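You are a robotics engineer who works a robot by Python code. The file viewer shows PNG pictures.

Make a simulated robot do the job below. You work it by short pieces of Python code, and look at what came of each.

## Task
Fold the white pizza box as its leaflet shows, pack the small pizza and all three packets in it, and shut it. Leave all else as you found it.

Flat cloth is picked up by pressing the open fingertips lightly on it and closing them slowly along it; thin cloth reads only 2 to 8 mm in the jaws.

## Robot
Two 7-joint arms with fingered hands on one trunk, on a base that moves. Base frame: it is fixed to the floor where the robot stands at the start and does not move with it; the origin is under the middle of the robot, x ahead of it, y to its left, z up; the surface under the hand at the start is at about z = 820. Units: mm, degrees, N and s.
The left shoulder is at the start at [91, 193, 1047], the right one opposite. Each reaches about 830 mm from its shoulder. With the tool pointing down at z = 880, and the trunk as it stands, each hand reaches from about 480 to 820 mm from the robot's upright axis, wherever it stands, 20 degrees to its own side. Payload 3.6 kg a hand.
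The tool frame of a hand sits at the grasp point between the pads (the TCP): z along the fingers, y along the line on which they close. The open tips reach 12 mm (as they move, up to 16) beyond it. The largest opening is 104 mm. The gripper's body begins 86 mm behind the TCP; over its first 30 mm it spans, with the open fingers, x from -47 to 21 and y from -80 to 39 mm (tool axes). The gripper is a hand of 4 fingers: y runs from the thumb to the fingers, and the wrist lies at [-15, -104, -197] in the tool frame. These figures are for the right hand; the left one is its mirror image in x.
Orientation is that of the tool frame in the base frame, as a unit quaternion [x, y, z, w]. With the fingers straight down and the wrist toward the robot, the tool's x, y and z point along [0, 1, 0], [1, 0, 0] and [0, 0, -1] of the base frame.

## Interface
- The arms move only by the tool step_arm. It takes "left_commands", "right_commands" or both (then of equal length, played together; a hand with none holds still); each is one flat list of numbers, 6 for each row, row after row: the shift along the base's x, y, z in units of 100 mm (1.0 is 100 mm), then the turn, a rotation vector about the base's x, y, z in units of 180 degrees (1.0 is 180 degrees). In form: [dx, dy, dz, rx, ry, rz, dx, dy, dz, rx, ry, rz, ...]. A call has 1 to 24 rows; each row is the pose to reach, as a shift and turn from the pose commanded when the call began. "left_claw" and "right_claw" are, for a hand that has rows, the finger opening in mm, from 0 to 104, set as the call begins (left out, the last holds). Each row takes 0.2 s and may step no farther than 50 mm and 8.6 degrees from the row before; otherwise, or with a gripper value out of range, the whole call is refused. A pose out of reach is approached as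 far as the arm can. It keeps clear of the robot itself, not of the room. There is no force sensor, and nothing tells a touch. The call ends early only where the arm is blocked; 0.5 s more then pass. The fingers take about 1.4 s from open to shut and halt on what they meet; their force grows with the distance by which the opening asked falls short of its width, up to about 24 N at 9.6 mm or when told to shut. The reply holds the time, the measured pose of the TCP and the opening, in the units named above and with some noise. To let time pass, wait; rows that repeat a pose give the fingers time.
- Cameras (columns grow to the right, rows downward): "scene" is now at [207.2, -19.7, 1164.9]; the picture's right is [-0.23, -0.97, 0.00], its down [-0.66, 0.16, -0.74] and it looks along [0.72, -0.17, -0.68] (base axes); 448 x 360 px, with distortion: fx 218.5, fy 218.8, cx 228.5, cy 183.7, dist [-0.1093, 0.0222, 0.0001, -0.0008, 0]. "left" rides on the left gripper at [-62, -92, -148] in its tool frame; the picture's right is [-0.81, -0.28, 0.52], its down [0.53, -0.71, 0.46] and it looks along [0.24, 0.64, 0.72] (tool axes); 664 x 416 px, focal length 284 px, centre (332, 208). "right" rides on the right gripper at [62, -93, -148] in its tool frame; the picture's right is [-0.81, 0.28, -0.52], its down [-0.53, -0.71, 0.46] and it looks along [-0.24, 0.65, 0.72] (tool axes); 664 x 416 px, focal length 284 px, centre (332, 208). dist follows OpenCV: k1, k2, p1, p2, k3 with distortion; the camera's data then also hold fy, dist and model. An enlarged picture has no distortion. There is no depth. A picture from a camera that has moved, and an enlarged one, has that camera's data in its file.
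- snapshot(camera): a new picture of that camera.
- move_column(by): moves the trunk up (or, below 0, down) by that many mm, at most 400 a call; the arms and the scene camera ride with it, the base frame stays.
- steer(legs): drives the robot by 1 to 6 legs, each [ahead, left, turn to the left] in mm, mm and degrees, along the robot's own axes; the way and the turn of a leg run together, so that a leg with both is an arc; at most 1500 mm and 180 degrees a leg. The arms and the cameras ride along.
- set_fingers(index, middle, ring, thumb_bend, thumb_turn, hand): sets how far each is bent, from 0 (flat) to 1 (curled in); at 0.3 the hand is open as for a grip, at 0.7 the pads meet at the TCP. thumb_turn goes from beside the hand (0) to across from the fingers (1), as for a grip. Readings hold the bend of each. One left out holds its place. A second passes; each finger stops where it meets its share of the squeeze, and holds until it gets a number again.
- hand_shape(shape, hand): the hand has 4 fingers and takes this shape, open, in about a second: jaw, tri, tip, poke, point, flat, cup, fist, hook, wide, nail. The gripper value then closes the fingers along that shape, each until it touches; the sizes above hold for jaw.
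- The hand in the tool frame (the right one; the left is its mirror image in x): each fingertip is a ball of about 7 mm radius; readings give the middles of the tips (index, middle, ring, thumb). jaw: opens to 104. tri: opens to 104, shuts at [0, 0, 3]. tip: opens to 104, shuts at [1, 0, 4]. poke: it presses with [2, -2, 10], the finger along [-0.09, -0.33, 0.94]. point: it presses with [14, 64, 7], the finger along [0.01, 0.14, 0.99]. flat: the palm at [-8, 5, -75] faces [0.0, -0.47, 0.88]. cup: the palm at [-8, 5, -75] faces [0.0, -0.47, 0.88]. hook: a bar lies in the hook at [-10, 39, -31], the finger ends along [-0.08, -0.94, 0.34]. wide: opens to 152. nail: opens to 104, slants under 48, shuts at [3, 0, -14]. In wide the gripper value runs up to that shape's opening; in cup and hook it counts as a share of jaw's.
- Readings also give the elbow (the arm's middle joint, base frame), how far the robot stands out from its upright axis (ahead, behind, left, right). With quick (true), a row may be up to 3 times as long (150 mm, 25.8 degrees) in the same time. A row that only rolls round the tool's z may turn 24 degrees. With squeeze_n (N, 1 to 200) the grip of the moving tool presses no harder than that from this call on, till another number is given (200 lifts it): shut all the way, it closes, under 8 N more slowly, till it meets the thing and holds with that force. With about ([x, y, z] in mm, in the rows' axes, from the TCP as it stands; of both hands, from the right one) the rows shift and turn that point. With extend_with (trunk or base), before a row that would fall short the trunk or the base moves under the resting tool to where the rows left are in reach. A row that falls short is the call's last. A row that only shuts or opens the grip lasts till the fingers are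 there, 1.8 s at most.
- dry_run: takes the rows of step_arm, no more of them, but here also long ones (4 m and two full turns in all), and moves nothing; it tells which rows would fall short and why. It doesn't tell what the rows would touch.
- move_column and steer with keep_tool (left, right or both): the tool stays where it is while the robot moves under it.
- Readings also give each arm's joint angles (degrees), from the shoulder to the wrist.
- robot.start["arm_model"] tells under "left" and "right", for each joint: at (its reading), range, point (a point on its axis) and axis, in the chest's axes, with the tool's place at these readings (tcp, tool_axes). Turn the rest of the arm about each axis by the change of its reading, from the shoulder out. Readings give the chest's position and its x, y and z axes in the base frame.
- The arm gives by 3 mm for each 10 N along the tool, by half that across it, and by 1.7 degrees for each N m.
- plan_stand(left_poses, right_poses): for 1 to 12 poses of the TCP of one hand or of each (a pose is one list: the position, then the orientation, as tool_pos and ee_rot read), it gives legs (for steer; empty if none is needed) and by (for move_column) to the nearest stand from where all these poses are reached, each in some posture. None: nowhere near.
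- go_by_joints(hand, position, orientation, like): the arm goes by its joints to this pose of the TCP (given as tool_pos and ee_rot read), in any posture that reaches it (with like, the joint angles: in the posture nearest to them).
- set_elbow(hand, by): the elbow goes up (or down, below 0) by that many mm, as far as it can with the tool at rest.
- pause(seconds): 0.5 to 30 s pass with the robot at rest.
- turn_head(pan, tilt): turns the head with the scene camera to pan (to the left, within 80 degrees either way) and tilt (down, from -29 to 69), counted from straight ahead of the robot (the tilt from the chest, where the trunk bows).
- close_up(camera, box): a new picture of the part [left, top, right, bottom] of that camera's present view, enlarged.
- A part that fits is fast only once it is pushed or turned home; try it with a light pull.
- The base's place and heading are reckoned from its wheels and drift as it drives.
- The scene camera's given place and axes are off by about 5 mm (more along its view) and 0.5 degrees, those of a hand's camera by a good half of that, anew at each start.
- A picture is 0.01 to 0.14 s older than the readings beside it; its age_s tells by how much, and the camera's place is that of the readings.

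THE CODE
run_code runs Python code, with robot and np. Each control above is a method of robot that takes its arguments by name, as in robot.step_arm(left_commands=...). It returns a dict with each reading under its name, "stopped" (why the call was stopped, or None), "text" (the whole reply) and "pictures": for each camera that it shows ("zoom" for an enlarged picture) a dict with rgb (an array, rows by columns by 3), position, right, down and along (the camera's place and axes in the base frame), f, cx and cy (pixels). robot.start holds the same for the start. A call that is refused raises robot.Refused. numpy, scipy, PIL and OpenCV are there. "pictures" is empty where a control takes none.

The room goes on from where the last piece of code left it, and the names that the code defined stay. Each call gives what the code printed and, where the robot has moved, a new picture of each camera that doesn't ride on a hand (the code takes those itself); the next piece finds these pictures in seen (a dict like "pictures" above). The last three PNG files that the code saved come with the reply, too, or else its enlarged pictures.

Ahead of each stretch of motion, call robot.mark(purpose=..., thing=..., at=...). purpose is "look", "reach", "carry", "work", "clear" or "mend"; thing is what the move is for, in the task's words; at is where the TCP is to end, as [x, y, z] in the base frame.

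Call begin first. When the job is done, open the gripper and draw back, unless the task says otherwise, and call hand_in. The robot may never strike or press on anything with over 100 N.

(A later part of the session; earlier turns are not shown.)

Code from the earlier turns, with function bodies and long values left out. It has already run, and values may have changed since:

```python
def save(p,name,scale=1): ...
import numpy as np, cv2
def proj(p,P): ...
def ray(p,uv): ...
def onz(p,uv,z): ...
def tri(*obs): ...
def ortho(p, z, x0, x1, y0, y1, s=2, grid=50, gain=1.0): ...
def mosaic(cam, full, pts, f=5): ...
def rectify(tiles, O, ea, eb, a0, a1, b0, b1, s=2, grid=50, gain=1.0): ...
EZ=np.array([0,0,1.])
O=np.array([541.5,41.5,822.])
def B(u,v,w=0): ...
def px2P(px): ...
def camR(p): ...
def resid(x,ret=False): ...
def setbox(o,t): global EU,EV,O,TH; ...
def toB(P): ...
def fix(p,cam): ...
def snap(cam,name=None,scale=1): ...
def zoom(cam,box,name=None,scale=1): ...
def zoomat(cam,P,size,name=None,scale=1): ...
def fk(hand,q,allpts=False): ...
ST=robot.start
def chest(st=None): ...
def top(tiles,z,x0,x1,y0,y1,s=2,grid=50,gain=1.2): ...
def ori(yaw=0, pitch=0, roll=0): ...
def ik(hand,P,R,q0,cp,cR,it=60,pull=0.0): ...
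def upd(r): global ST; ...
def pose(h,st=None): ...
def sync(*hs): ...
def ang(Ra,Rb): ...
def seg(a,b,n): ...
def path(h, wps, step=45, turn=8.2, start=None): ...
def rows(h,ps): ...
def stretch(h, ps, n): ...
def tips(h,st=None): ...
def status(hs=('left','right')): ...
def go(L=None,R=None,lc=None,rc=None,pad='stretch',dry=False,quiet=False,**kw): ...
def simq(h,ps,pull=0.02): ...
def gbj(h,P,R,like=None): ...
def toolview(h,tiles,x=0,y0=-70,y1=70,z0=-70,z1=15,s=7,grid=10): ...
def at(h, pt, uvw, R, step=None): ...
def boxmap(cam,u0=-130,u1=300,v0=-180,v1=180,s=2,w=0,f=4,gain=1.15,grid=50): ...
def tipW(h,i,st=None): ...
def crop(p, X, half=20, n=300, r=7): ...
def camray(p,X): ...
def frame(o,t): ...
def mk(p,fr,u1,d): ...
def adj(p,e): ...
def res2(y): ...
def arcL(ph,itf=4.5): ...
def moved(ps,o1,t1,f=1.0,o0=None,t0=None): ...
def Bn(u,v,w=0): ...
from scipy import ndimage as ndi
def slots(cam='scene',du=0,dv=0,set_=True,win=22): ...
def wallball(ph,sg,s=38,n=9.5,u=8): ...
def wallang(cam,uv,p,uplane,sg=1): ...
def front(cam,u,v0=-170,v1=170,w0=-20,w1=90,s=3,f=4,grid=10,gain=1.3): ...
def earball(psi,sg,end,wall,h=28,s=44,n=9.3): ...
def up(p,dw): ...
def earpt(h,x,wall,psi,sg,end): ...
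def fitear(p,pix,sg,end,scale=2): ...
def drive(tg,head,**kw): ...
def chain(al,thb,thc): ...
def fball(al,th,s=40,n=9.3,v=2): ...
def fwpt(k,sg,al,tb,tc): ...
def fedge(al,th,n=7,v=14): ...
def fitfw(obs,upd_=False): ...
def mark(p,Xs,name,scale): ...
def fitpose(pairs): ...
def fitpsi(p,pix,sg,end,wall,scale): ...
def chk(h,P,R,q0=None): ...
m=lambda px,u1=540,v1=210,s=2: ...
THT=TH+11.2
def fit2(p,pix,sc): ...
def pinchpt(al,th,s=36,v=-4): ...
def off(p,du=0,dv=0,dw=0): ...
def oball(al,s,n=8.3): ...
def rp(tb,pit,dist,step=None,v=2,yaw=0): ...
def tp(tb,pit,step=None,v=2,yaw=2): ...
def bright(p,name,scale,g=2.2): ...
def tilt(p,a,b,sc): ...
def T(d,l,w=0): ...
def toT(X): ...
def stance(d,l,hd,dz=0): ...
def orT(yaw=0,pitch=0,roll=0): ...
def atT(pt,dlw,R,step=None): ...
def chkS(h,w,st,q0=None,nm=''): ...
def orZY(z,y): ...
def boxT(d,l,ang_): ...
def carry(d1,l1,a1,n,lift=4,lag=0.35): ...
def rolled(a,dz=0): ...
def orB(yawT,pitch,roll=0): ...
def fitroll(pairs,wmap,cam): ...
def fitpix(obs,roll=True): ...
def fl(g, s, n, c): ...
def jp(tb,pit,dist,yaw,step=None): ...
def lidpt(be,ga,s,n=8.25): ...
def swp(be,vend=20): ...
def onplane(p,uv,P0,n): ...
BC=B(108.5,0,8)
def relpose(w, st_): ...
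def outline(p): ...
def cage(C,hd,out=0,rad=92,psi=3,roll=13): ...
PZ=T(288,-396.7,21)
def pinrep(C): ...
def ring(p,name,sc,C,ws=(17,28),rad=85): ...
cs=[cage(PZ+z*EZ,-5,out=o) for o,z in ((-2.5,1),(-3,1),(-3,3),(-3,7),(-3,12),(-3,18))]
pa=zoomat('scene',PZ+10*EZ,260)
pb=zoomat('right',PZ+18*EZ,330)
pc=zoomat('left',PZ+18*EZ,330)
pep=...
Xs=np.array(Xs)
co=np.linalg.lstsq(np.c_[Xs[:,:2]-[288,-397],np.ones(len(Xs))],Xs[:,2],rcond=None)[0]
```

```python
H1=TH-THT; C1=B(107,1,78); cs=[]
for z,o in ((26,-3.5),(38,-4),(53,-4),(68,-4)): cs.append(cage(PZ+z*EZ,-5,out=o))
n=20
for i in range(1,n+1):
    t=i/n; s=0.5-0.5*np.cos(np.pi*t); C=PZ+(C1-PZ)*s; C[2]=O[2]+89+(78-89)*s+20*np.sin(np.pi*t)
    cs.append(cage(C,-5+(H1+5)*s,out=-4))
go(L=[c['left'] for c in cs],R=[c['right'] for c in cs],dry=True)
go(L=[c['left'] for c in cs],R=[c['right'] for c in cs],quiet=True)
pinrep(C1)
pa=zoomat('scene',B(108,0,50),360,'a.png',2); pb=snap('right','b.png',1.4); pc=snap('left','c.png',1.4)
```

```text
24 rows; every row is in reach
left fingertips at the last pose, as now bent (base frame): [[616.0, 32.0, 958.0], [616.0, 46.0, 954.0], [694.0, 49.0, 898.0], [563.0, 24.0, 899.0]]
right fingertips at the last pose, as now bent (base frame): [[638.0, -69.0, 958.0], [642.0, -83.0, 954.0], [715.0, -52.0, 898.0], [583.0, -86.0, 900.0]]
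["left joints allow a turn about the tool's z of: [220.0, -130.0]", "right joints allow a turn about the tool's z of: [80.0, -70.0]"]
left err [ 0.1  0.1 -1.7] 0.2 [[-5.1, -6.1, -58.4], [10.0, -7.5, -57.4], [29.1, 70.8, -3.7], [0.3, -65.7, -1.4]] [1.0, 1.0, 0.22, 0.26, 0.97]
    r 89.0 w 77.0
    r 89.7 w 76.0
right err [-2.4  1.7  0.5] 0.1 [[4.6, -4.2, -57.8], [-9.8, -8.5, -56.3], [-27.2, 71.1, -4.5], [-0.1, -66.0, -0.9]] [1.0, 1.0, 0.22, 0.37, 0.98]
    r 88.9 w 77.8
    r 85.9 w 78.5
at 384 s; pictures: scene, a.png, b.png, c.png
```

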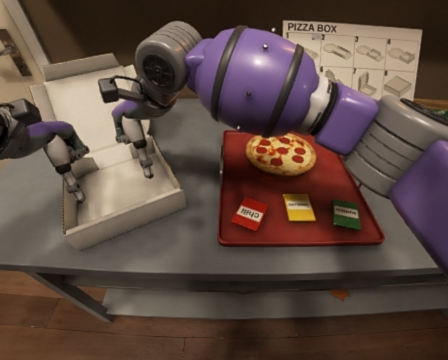

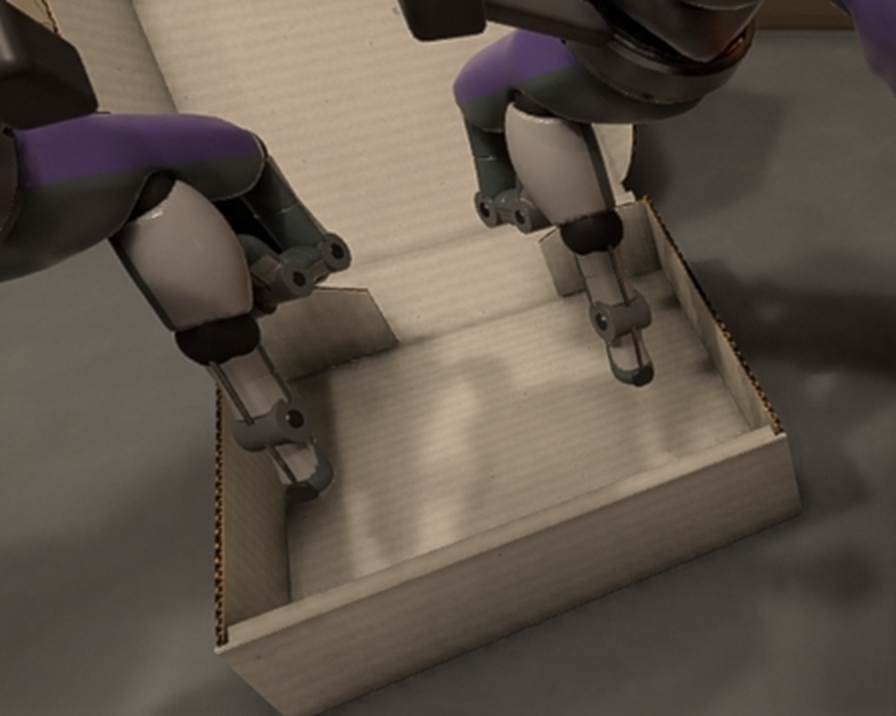

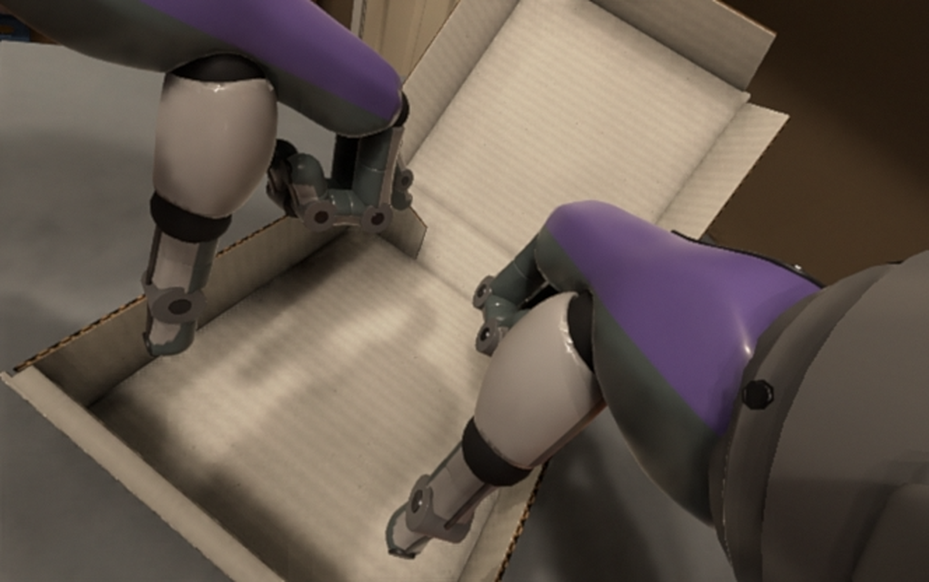

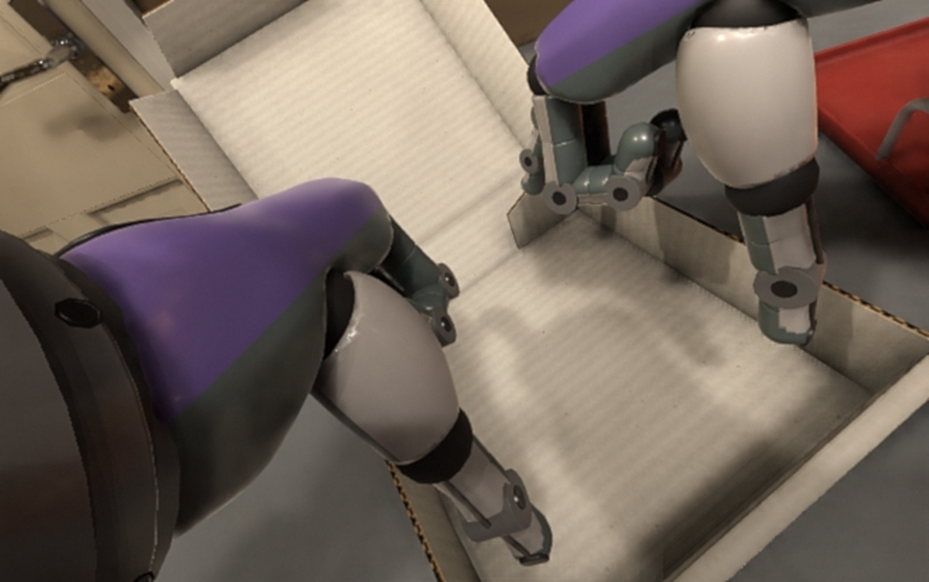

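```python
pa=zoomat('scene',PZ,260,'a.png',2); pb=zoomat('scene',T(200,-400,15),480,'b.png',2)
print(ST['t'] if 't' in ST else '')
```

```text
383.7
at 384 s; pictures: a.png, b.png
```

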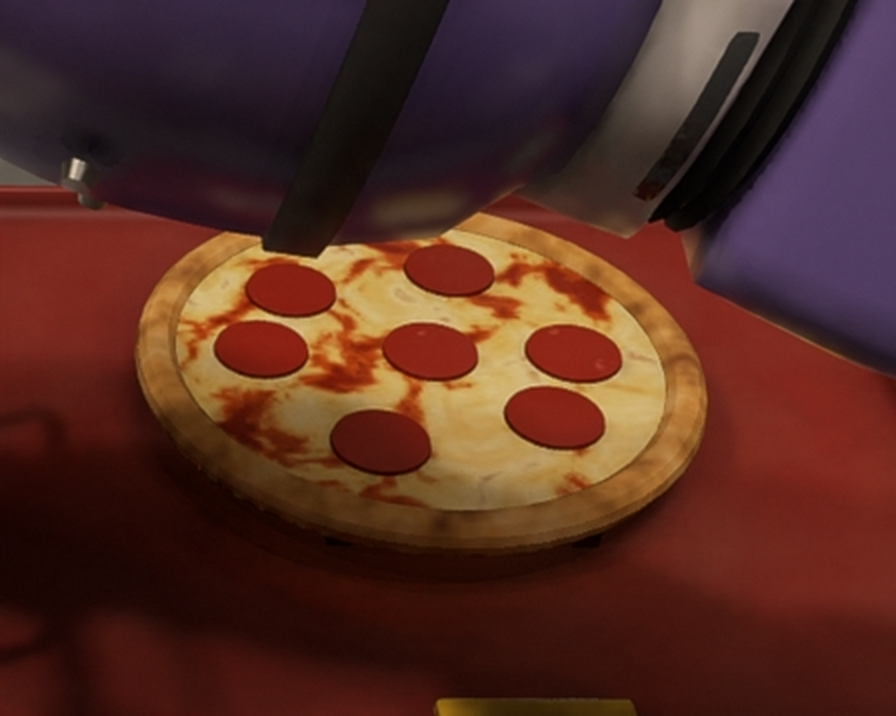

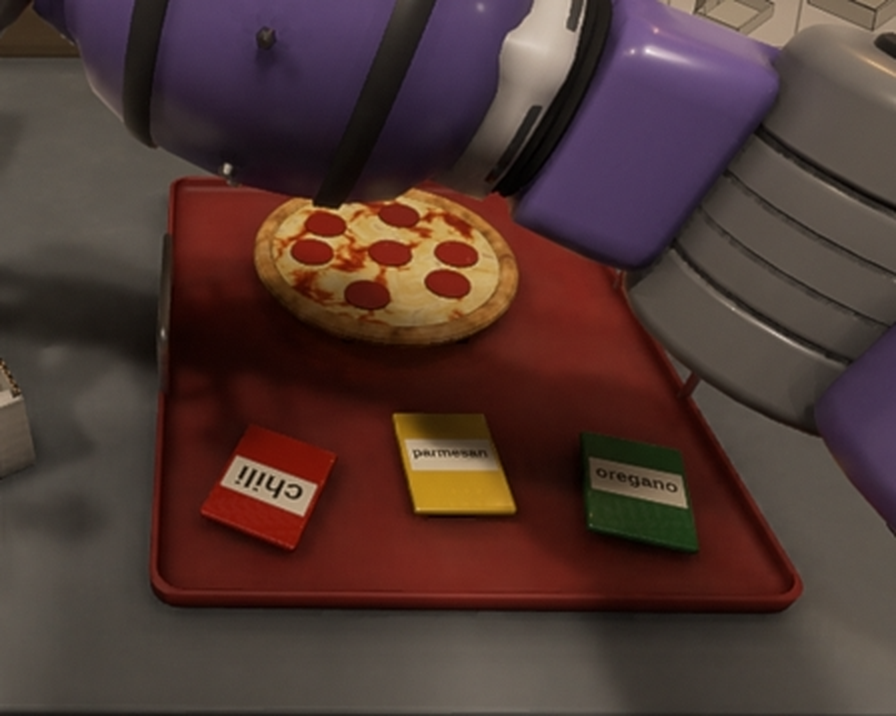

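```python
old={'c':(287.3,-400.2),'n':(243.7,-379.2),'l1':(287.6,-349.1),'f':(331.2,-413.2),'r1':(286.9,-443),'r2':(255.8,-430.9)}
new={'c':(430,351),'n':(380,441),'l1':(261,348),'f':(449,269),'r1':(573,353),'r2':(554,417)}
D=np.array([toT(onz(pa,np.array(new[k])/2,O[2]+27.5))[:2]-old[k] for k in old]); print(D.round(1))
PZ=T(288+D[:,0].mean(),-396.7+D[:,1].mean(),24); print(toT(PZ))
robot.mark(purpose='mend',thing='small pizza',at=[float(x) for x in cage(PZ,-5,out=0)['right'][0]])
cs=[]; n=11; C2=PZ+50*EZ
for i in range(1,n+1):
    t=i/n; s=0.5-0.5*np.cos(np.pi*t); s=0.6*s+0.4*t; C=C1+(C2-C1)*s; C[2]+=28*np.sin(np.pi*t)
    cs.append(cage(C,H1+(-5-H1)*s,out=-4+15*s))
cs+= [cage(PZ+z*EZ,-5,out=11) for z in (35,)]
go(L=[c['left'] for c in cs],R=[c['right'] for c in cs],quiet=True,squeeze_n=9)
pinrep(PZ)
pa=zoomat('scene',PZ,260); pb=zoomat('right',PZ,330); pc=zoomat('left',PZ,330)
ring(pa,'a.png',2,PZ,(26,)); ring(pb,'b.png',1.4,PZ,(26,)); ring(pc,'c.png',1.4,PZ,(26,))
```

```text
[[3.1 6.5]
 [3.4 7.2]
 [4.  6.4]
 [3.5 5.8]
 [2.7 6.3]
 [2.6 6.9]]
[ 291.21 -390.17   24.  ]
["left joints allow a turn about the tool's z of: [70.0, -80.0]", "right joints allow a turn about the tool's z of: [130.0, -100.0]"]
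left err [ 1.5  1.7 -0.1] 0.1 [[-5.1, -6.1, -58.4], [10.0, -7.5, -57.4], [29.1, 70.8, -3.7], [-0.5, -65.6, -1.3]] [1.0, 1.0, 0.22, 0.35, 0.97]
    r 99.2 w 59.7
    r 101.8 w 58.7
right err [-1.5  1.4  0.4] 0.2 [[4.6, -4.2, -57.8], [-9.8, -8.5, -56.3], [-27.2, 71.1, -4.5], [1.2, -66.3, -0.3]] [1.0, 1.0, 0.22, 0.34, 0.97]
    r 99.5 w 58.2
    r 96.4 w 59.6
at 386 s; pictures: scene, a.png, b.png, c.png
```

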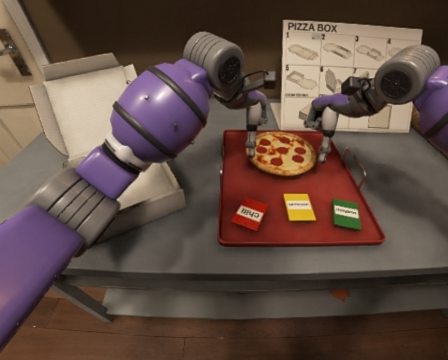

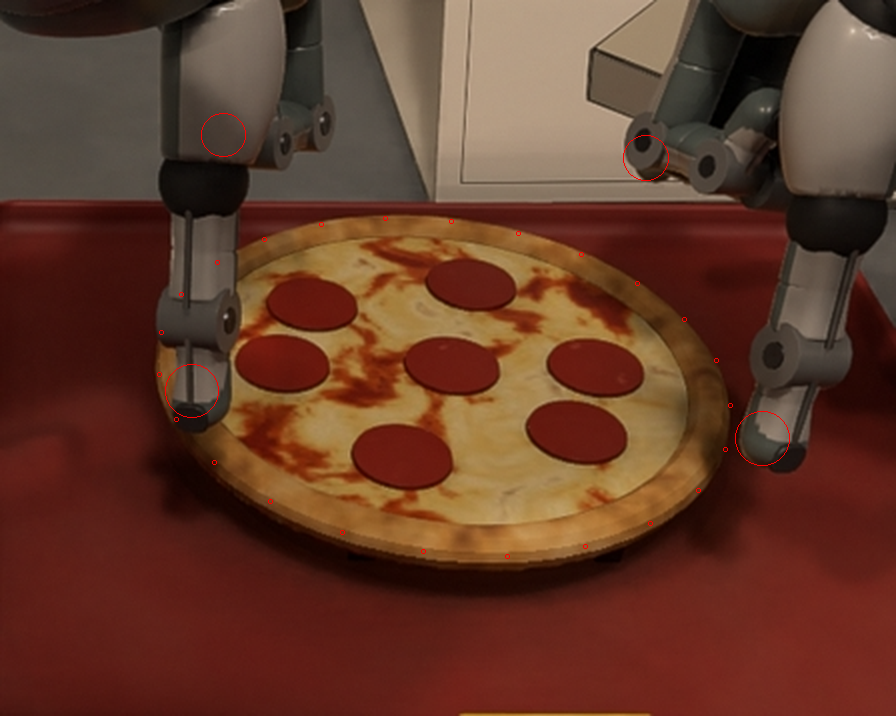

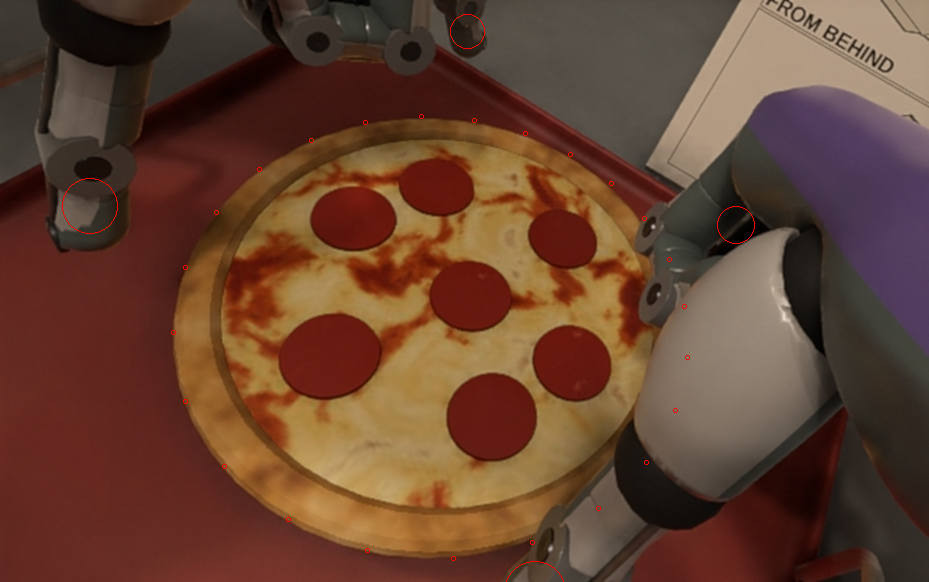

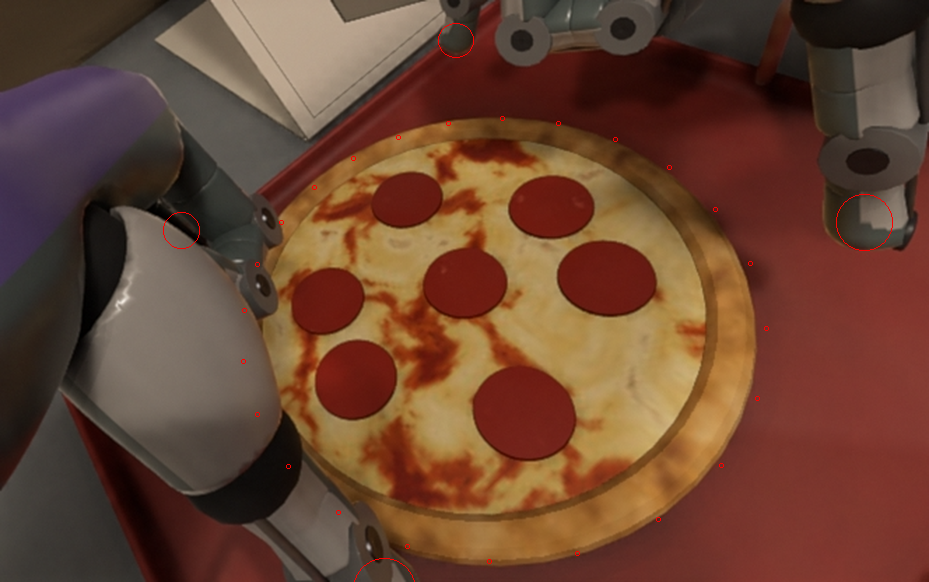

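```python
PZ=PZ-1*EZ
cs=[cage(PZ+z*EZ,-5,out=o) for z,o in ((22,11),(10,11),(1,10),(0,6),(0,2),(0,0),(0,-1))]
go(L=[c['left'] for c in cs],R=[c['right'] for c in cs],quiet=True)
pinrep(PZ)
r=upd(robot.set_fingers(ring=0.38,thumb_bend=0.42,hand='left')); pinrep(PZ)
r=upd(robot.set_fingers(ring=0.38,thumb_bend=0.42,hand='right')); pinrep(PZ); print(r['text'])
pa=zoomat('scene',PZ,260); pb=zoomat('right',PZ,330); pc=zoomat('left',PZ,330)
ring(pa,'a.png',2,PZ,(26,)); ring(pb,'b.png',1.4,PZ,(26,)); ring(pc,'c.png',1.4,PZ,(26,))
```

```text
["left joints allow a turn about the tool's z of: [70.0, -80.0]", "right joints allow a turn about the tool's z of: [140.0, -100.0]"]
left err [-0.4  0.4 -0.8] 0.1 [[-5.1, -6.1, -58.4], [10.0, -7.5, -57.4], [28.9, 71.5, -3.6], [-2.4, -65.8, -2.0]] [1.0, 1.0, 0.22, 0.33, 0.96]
    r 90.5 w 24.1
    r 91.6 w 22.0
right err [-1.1  0.2  0.5] 0.2 [[4.6, -4.2, -57.8], [-9.8, -8.5, -56.3], [-29.2, 71.2, -4.6], [1.2, -66.3, -0.3]] [1.0, 1.0, 0.22, 0.34, 0.97]
    r 91.9 w 22.3
    r 91.0 w 23.3
left err [-0.7  0.3 -0.3] 0.3 [[-5.1, -6.1, -58.4], [10.0, -7.5, -57.4], [27.7, 68.7, -2.8], [-2.3, -60.8, 1.2]] [1.0, 1.0, 0.23, 0.28, 0.96]
    r 85.9 w 21.7
    r 88.4 w 21.8
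right err [-1.4  0.   0.7] 0.2 [[4.6, -4.2, -57.8], [-9.8, -8.5, -56.3], [-29.2, 71.8, -5.2], [1.3, -65.4, -0.7]] [1.0, 1.0, 0.22, 0.29, 0.96]
    r 91.5 w 23.0
    r 91.4 w 24.1
left err [-0.5  0.3 -0.3] 0.3 [[-5.1, -6.1, -58.4], [10.0, -7.5, -57.4], [27.7, 68.7, -2.8], [-1.1, -60.2, 0.9]] [1.0, 1.0, 0.23, 0.29, 0.97]
    r 85.9 w 21.7
    r 88.6 w 21.8
right err [-1.3  0.2  0.6] 0.1 [[4.6, -4.2, -57.8], [-9.8, -8.5, -56.3], [-28.0, 65.6, -3.5], [-2.6, -62.0, 1.1]] [1.0, 1.0, 0.26, 0.34, 0.99]
    r 89.9 w 20.4
    r 86.5 w 22.4
t: 390.6
left_tool_pos: [650.1, -346.8, 845.7]
left_ee_rot: [0.893, 0.435, -0.098, 0.061]
left_grip_width: 65.7
left_shape: fingers
left_bend: [1.0, 1.0, 0.23, 0.29, 0.97]
left_fingertips: [[-5.1, -6.1, -58.4], [10.0, -7.5, -57.4], [27.7, 68.7, -2.8], [-1.1, -60.2, 0.9]]
left_joint angles: [97.9, 6.4, -47.4, 78.5, 41.2, -78.0, 33.4]
left_elbow: [482.7, 4.0, 916.5]
right_tool_pos: [614.0, -429.9, 845.6]
right_ee_rot: [0.748, 0.654, 0.094, -0.065]
right_grip_width: 66.4
right_shape: fingers
right_bend: [1.0, 1.0, 0.26, 0.34, 0.99]
right_fingertips: [[4.6, -4.2, -57.8], [-9.8, -8.5, -56.3], [-28.0, 65.6, -3.5], [-2.6, -62.0, 1.1]]
right_joint angles: [111.5, 51.6, -72.7, 96.1, 69.0, -58.6, 40.6]
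right_elbow: [229.7, -573.0, 1001.7]
trunk travel left (down, up): [-274.0, 263.0]
robot x, y, heading: [60.9, -82.2, -16.9]
stands out: [726.0, 289.0, 280.0, 493.0]
chest position: [133.5, -102.9, 1055.4]
chest axes: [[0.7777, -0.2378, -0.5819], [0.2925, 0.9563, 0.0001], [0.5564, -0.1703, 0.8132]]
head pan, tilt: [0.0, 45.1]
at 391 s; pictures: scene, a.png, b.png, c.png
```

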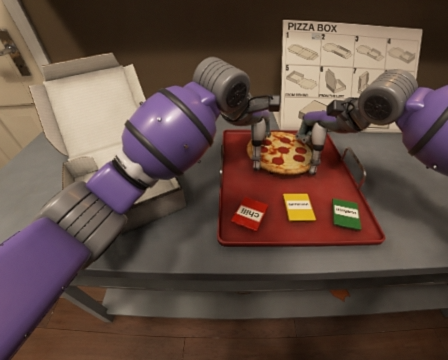

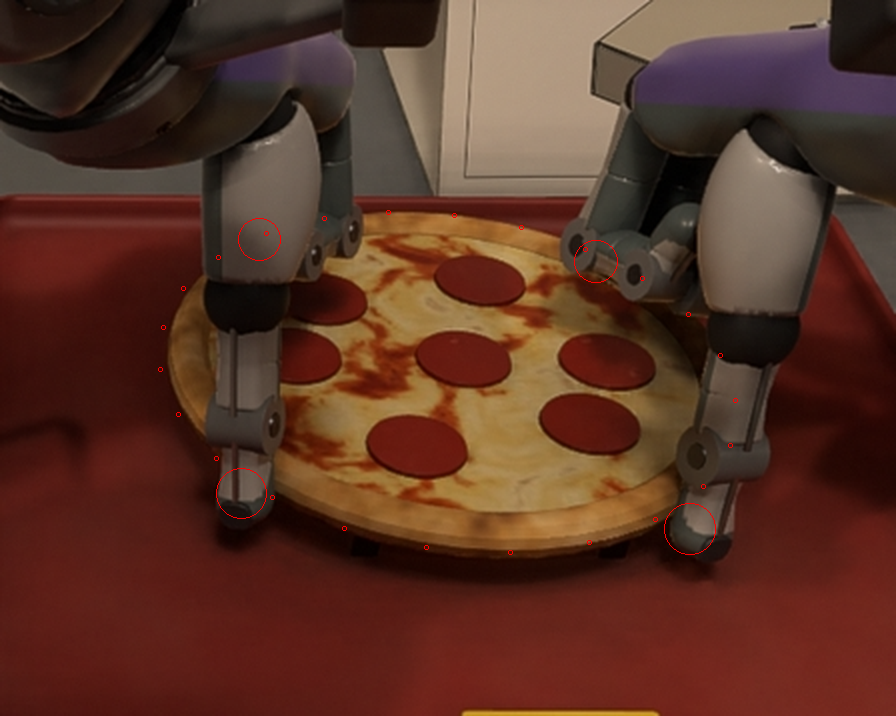

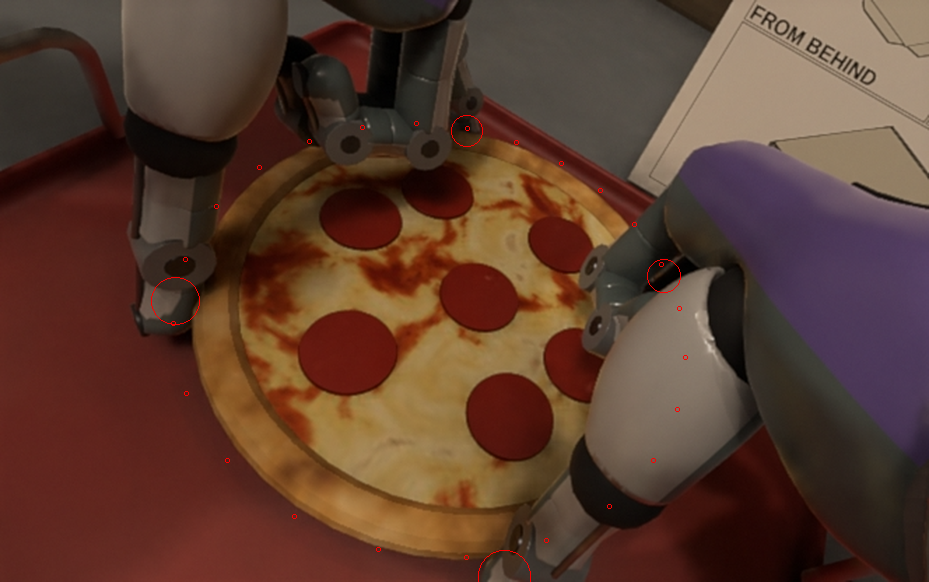

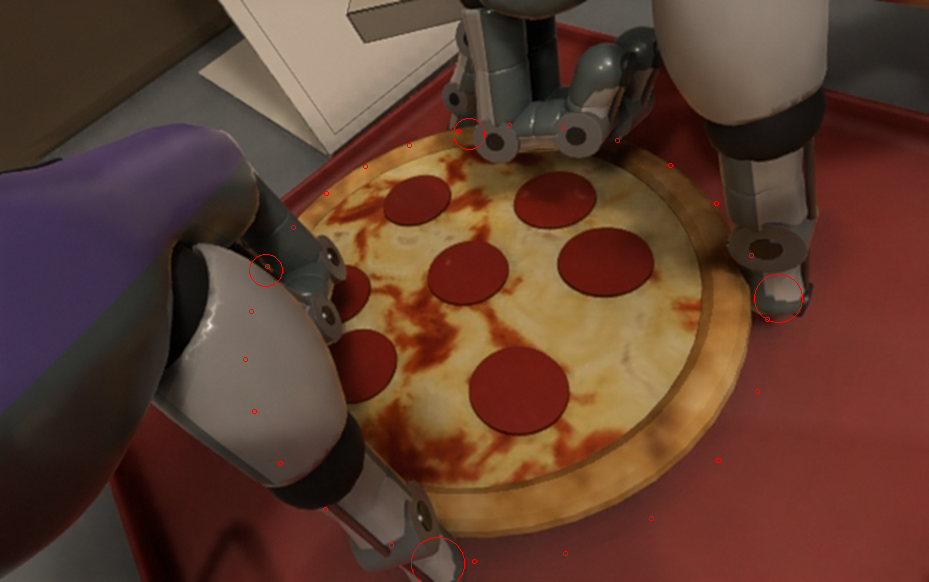

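```python
robot.mark(purpose='carry',thing='small pizza',at=[float(x) for x in cage(BC,TH-THT,out=-3)['right'][0]])
cs=[cage(PZ+z*EZ,-5,out=o) for o,z in ((-2,0),(-3,0),(-3.5,0.5),(-3.5,3),(-3.5,7),(-3.5,11),(-3.5,15))]
go(L=[c['left'] for c in cs],R=[c['right'] for c in cs],quiet=True)
def pepc(p):
    rgb=p['rgb'].astype(float); m=(rgb[...,1]>0.5*rgb[...,0])&(rgb[...,0]>1.45*rgb[...,2])&(rgb[...,0]>35)
    red=(rgb[...,1]<0.36*rgb[...,0])&(rgb[...,0]>35); red=ndi.binary_opening(red,iterations=5); lab,n=ndi.label(red); out=[]
    for i in range(1,n+1):
        yy,xx=np.nonzero(lab==i)
        if 300<len(xx)<8000: out.append(np.array([xx.mean()+.5,yy.mean()+.5]))
    return out
def pzpose(C,show=True):
    pb=zoomat('right',C,330); pc=zoomat('left',C,330); A=pepc(pb); Bq=pepc(pc); Xs=[]
    for a in A:
        for b in Bq:
            X,e=tri((pb,a),(pc,b))
            if max(e)<1.6 and abs(X[2]-C[2]-4)<22 and np.hypot(*(X-C)[:2])<70: Xs.append(X)
    for X in Xs: print('  pep rel',(toT(X)-toT(C)).round(1))
    if show: ring(pb,'b.png',1.4,C,(C[2]-O[2]+3,)); ring(pc,'c.png',1.4,C,(C[2]-O[2]+3,))
    return Xs
pinrep(PZ); Xs=pzpose(PZ+15*EZ)
pa=zoomat('scene',PZ+10*EZ,260); ring(pa,'a.png',2,PZ,(41,))
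```

```text
["left joints allow a turn about the tool's z of: [70.0, -80.0]", "right joints allow a turn about the tool's z of: [130.0, -100.0]"]
left err [-0.3  2.2 -0.9] 0.3 [[-5.1, -6.1, -58.4], [10.0, -7.5, -57.4], [28.2, 67.9, -2.0], [-0.2, -59.8, 1.2]] [1.0, 1.0, 0.24, 0.29, 0.97]
    r 85.6 w 35.7
    r 87.9 w 35.2
right err [ 0.7  0.  -0.1] 0.1 [[4.6, -4.2, -57.8], [-9.8, -8.5, -56.3], [-28.5, 65.1, -3.3], [-3.0, -62.7, -1.1]] [1.0, 1.0, 0.26, 0.35, 0.99]
    r 87.9 w 36.7
    r 86.4 w 36.4
  pep rel [28.1 28.1  0.2]
  pep rel [ 37.1 -14.5   6. ]
  pep rel [-6.6 22.7 -3.4]
  pep rel [ 0.  -3.8  1.1]
  pep rel [-39.8  16.8   0.2]
  pep rel [-30.6 -34.7   1.6]
at 392 s; pictures: scene, b.png, c.png, a.png
```

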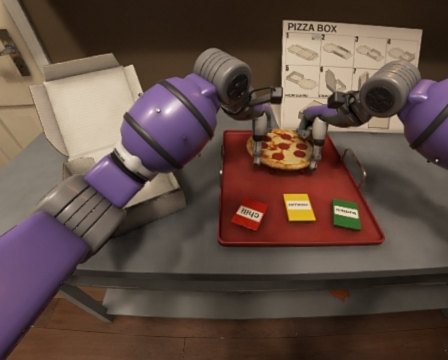

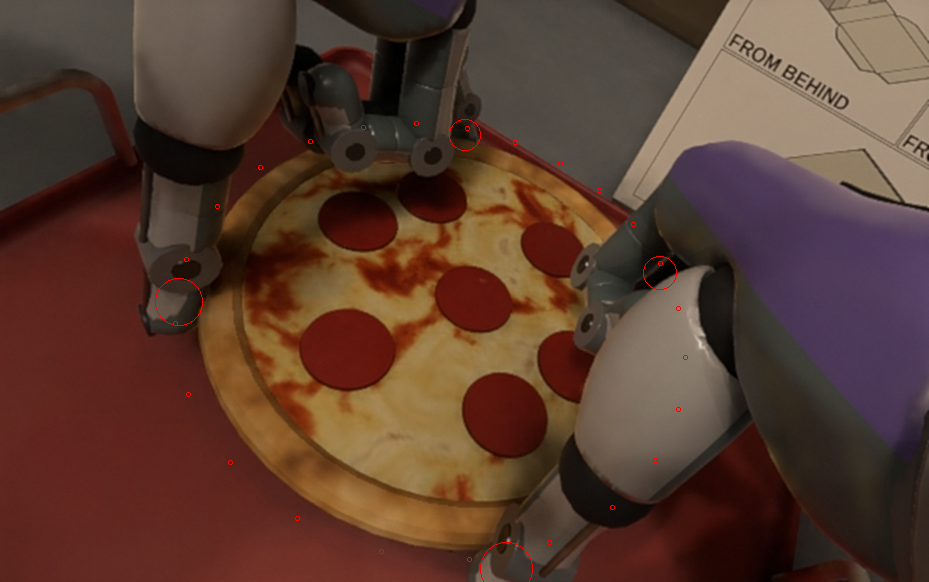

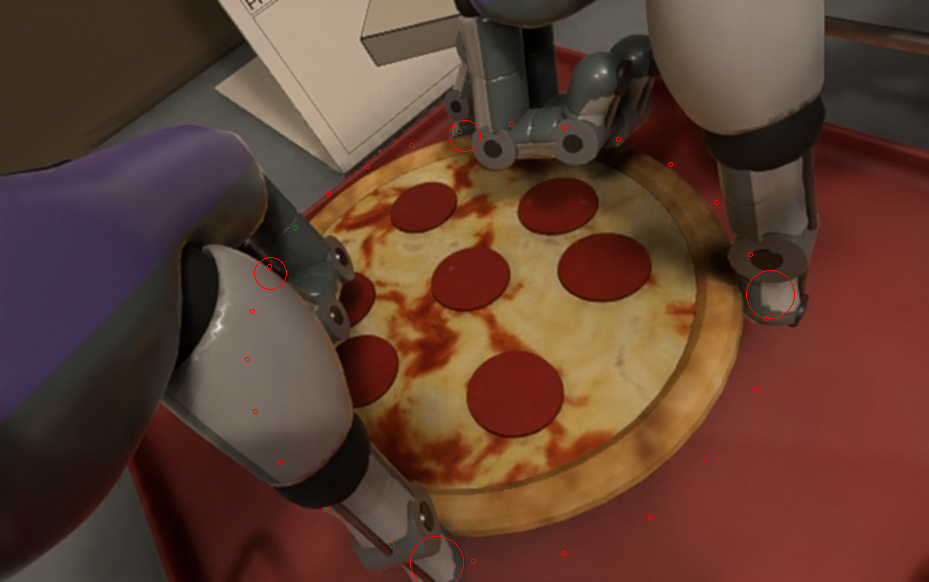

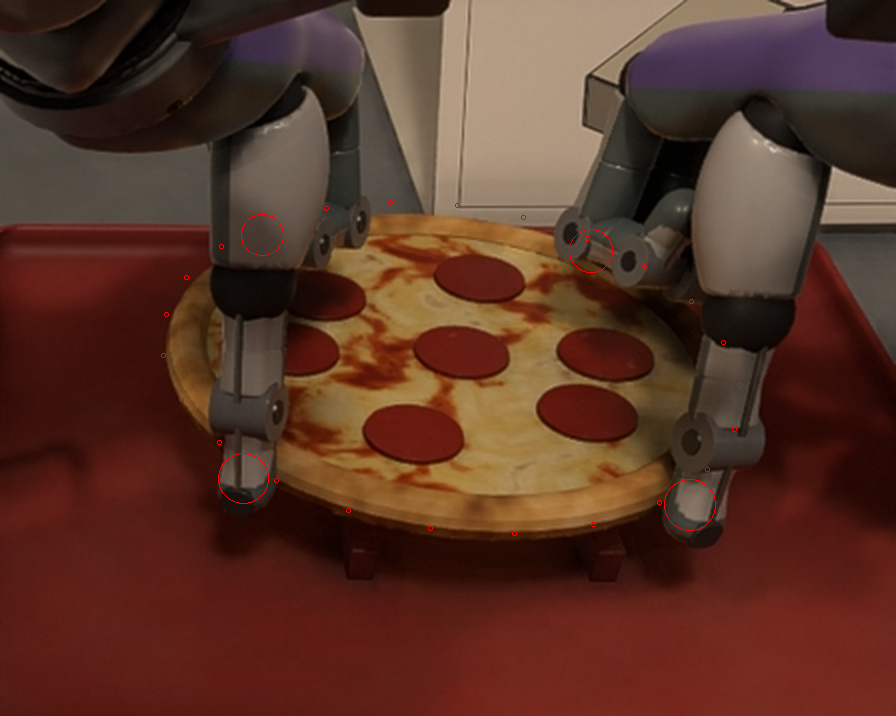

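```python
pb=zoomat('right',PZ+15*EZ,330,'b.png',1.4); pc=zoomat('left',PZ+15*EZ,330,'c.png',1.4)
pep={'c':((462,351),(473,298),(471,278)),'n':((413,433),(347,349),(515,393)),'f':((479,278),(553,249),(423,206)),'r1':((605,354),None,(558,205)),'r2':((587,412),(504,414),(604,266))}
R_={}
for k,(a,b,c_) in pep.items():
    ob=[(p,np.array(q)/s) for p,q,s in ((pa,a,2),(pb,b,1.4),(pc,c_,1.4)) if q]
    X,e=tri(*ob); R_[k]=toT(X); print(k,toT(X).round(1),e,(R_[k]-R_['c']).round(1),np.round(np.array(old[k])-old['c'],1))
```

```text
c [ 290.1 -394.1   41.3] [0.8, 1.5, 1.7] [0. 0. 0.] [0. 0.]
n [ 250.7 -373.6   40.4] [0.6, 1.5, 1.6] [-39.4  20.5  -0.9] [-43.6  21. ]
f [ 330.6 -406.8   41.1] [0.9, 1.7, 2.0] [ 40.5 -12.6  -0.2] [ 43.9 -13. ]
r1 [ 293.2 -439.3   37.9] [0.1, 0.1] [  3.1 -45.2  -3.4] [ -0.4 -42.8]
r2 [ 260.3 -424.7   41. ] [1.0, 1.7, 1.8] [-29.7 -30.6  -0.4] [-31.5 -30.7]
at 392 s; pictures: b.png, c.png
```

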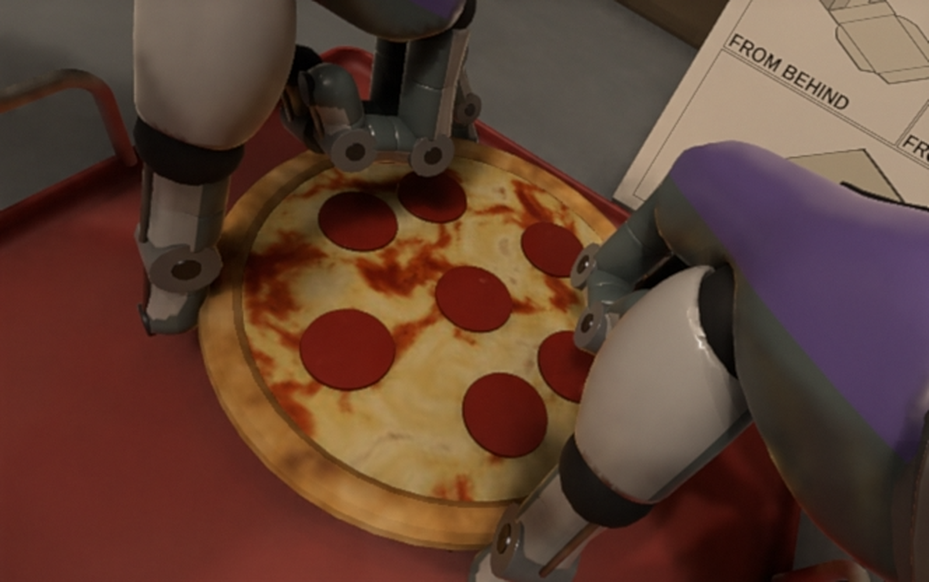

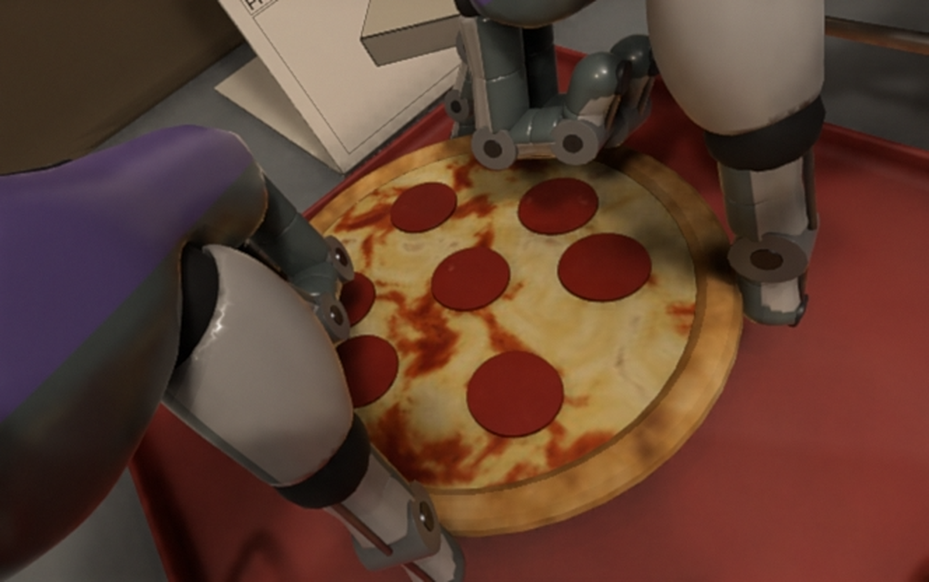

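```python
cs=[cage(PZ+z*EZ,-5,out=-3.5) for z in (17,19,21,23,25,27,29,30)]
go(L=[c['left'] for c in cs],R=[c['right'] for c in cs],quiet=True)
pinrep(PZ); Xs=pzpose(PZ+30*EZ)
pa=zoomat('scene',PZ+20*EZ,260); ring(pa,'a.png',2,PZ,(56,))
```

```text
["left joints allow a turn about the tool's z of: [70.0, -80.0]", "right joints allow a turn about the tool's z of: [130.0, -100.0]"]
left err [ 1.1 -0.5  0.2] 0.3 [[-5.1, -6.1, -58.4], [10.0, -7.5, -57.4], [28.1, 67.8, -2.0], [-0.1, -60.4, 1.8]] [1.0, 1.0, 0.24, 0.3, 0.97]
    r 83.1 w 51.1
    r 87.6 w 51.4
right err [ 0.  -0.2 -0.3] 0.2 [[4.6, -4.2, -57.8], [-9.8, -8.5, -56.3], [-28.7, 63.1, -1.8], [-3.0, -62.7, -1.1]] [1.0, 1.0, 0.28, 0.34, 1.0]
    r 88.5 w 51.6
    r 84.8 w 49.5
  pep rel [29.  26.9 -1.1]
  pep rel [ 37.4 -15.3   5.4]
  pep rel [-38.9  15.4  -1.1]
at 394 s; pictures: scene, b.png, c.png, a.png
```

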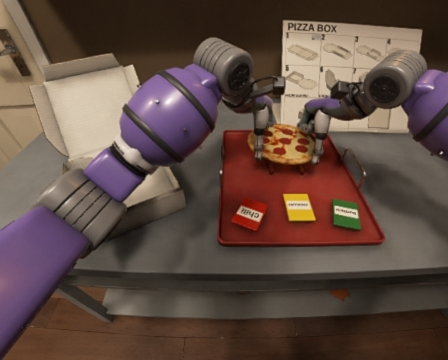

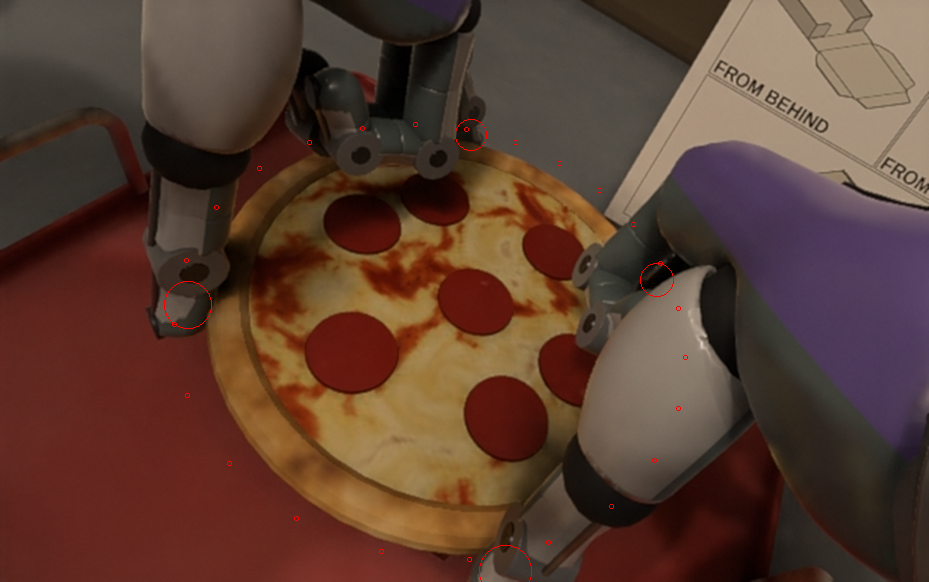

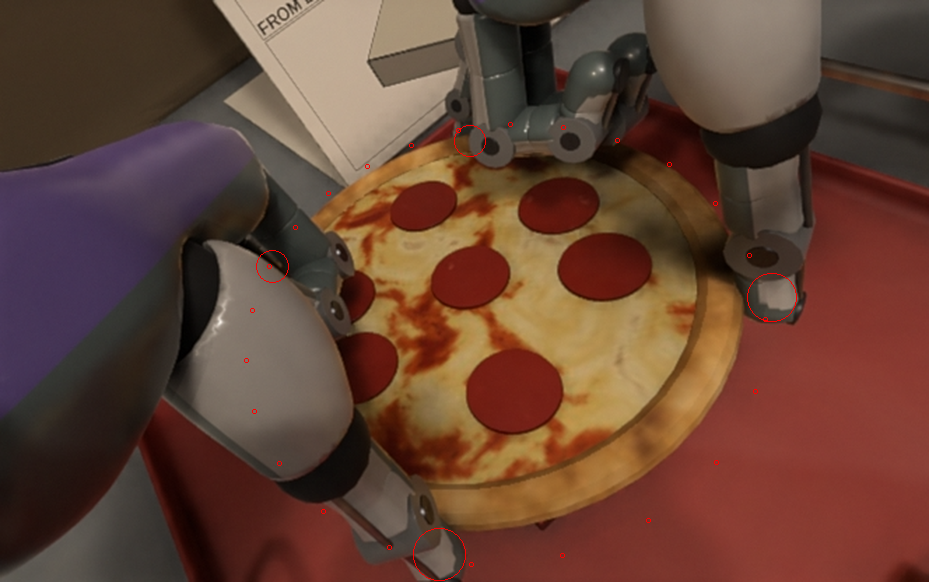

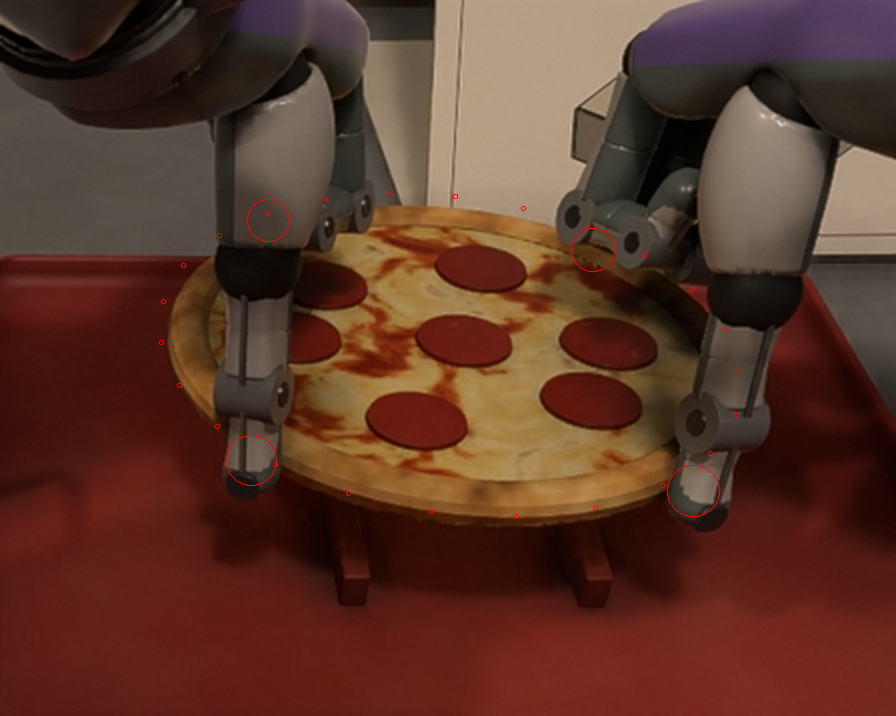

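```python
pb=zoomat('right',PZ+30*EZ,330); pc=zoomat('left',PZ+30*EZ,330)
pep={'c':((464,341),(475,301),(470,277)),'n':((417,420),(351,352),(515,391)),'f':((481,268),(554,251),(423,205)),'r2':((591,400),(506,418),(604,266))}
R2_={}
for k,(a,b,c_) in pep.items():
    ob=[(p,np.array(q)/s) for p,q,s in ((pa,a,2),(pb,b,1.4),(pc,c_,1.4)) if q]
    X,e=tri(*ob); R2_[k]=toT(X); print(k,toT(X).round(1),e,(R2_[k]-R_[k]).round(1), [toT(tri(ob[0],o)[0]).round(1) for o in ob[1:]])
zoomat('scene',tipW('left',3),90,'a.png',2); zoomat('left',tipW('right',3),90,'b.png',1.4); zoomat('right',tipW('left',3),90,'c.png',1.4);
```

```text
c [ 291.2 -395.2   54.5] [0.9, 1.8, 2.0] [ 1.1 -1.1 13.2] [array([ 288. , -395.2,   56.3]), array([ 295.9, -397.1,   51. ])]
n [ 251.4 -375.    54.3] [0.7, 1.6, 1.7] [ 0.7 -1.3 13.9] [array([ 249.2, -375.1,   55.7]), array([ 253.9, -375.8,   52.3])]
f [ 331.1 -407.7   55.4] [0.9, 1.9, 2.2] [ 0.4 -0.9 14.3] [array([ 326.8, -407.5,   57.4]), array([ 338.7, -410.7,   50.3])]
r2 [ 260.5 -426.    54.8] [0.8, 1.9, 2.0] [ 0.2 -1.2 13.8] [array([ 257.3, -425.4,   57.1]), array([ 263.9, -427.9,   52.2])]
at 394 s; pictures: a.png, b.png, c.png
```

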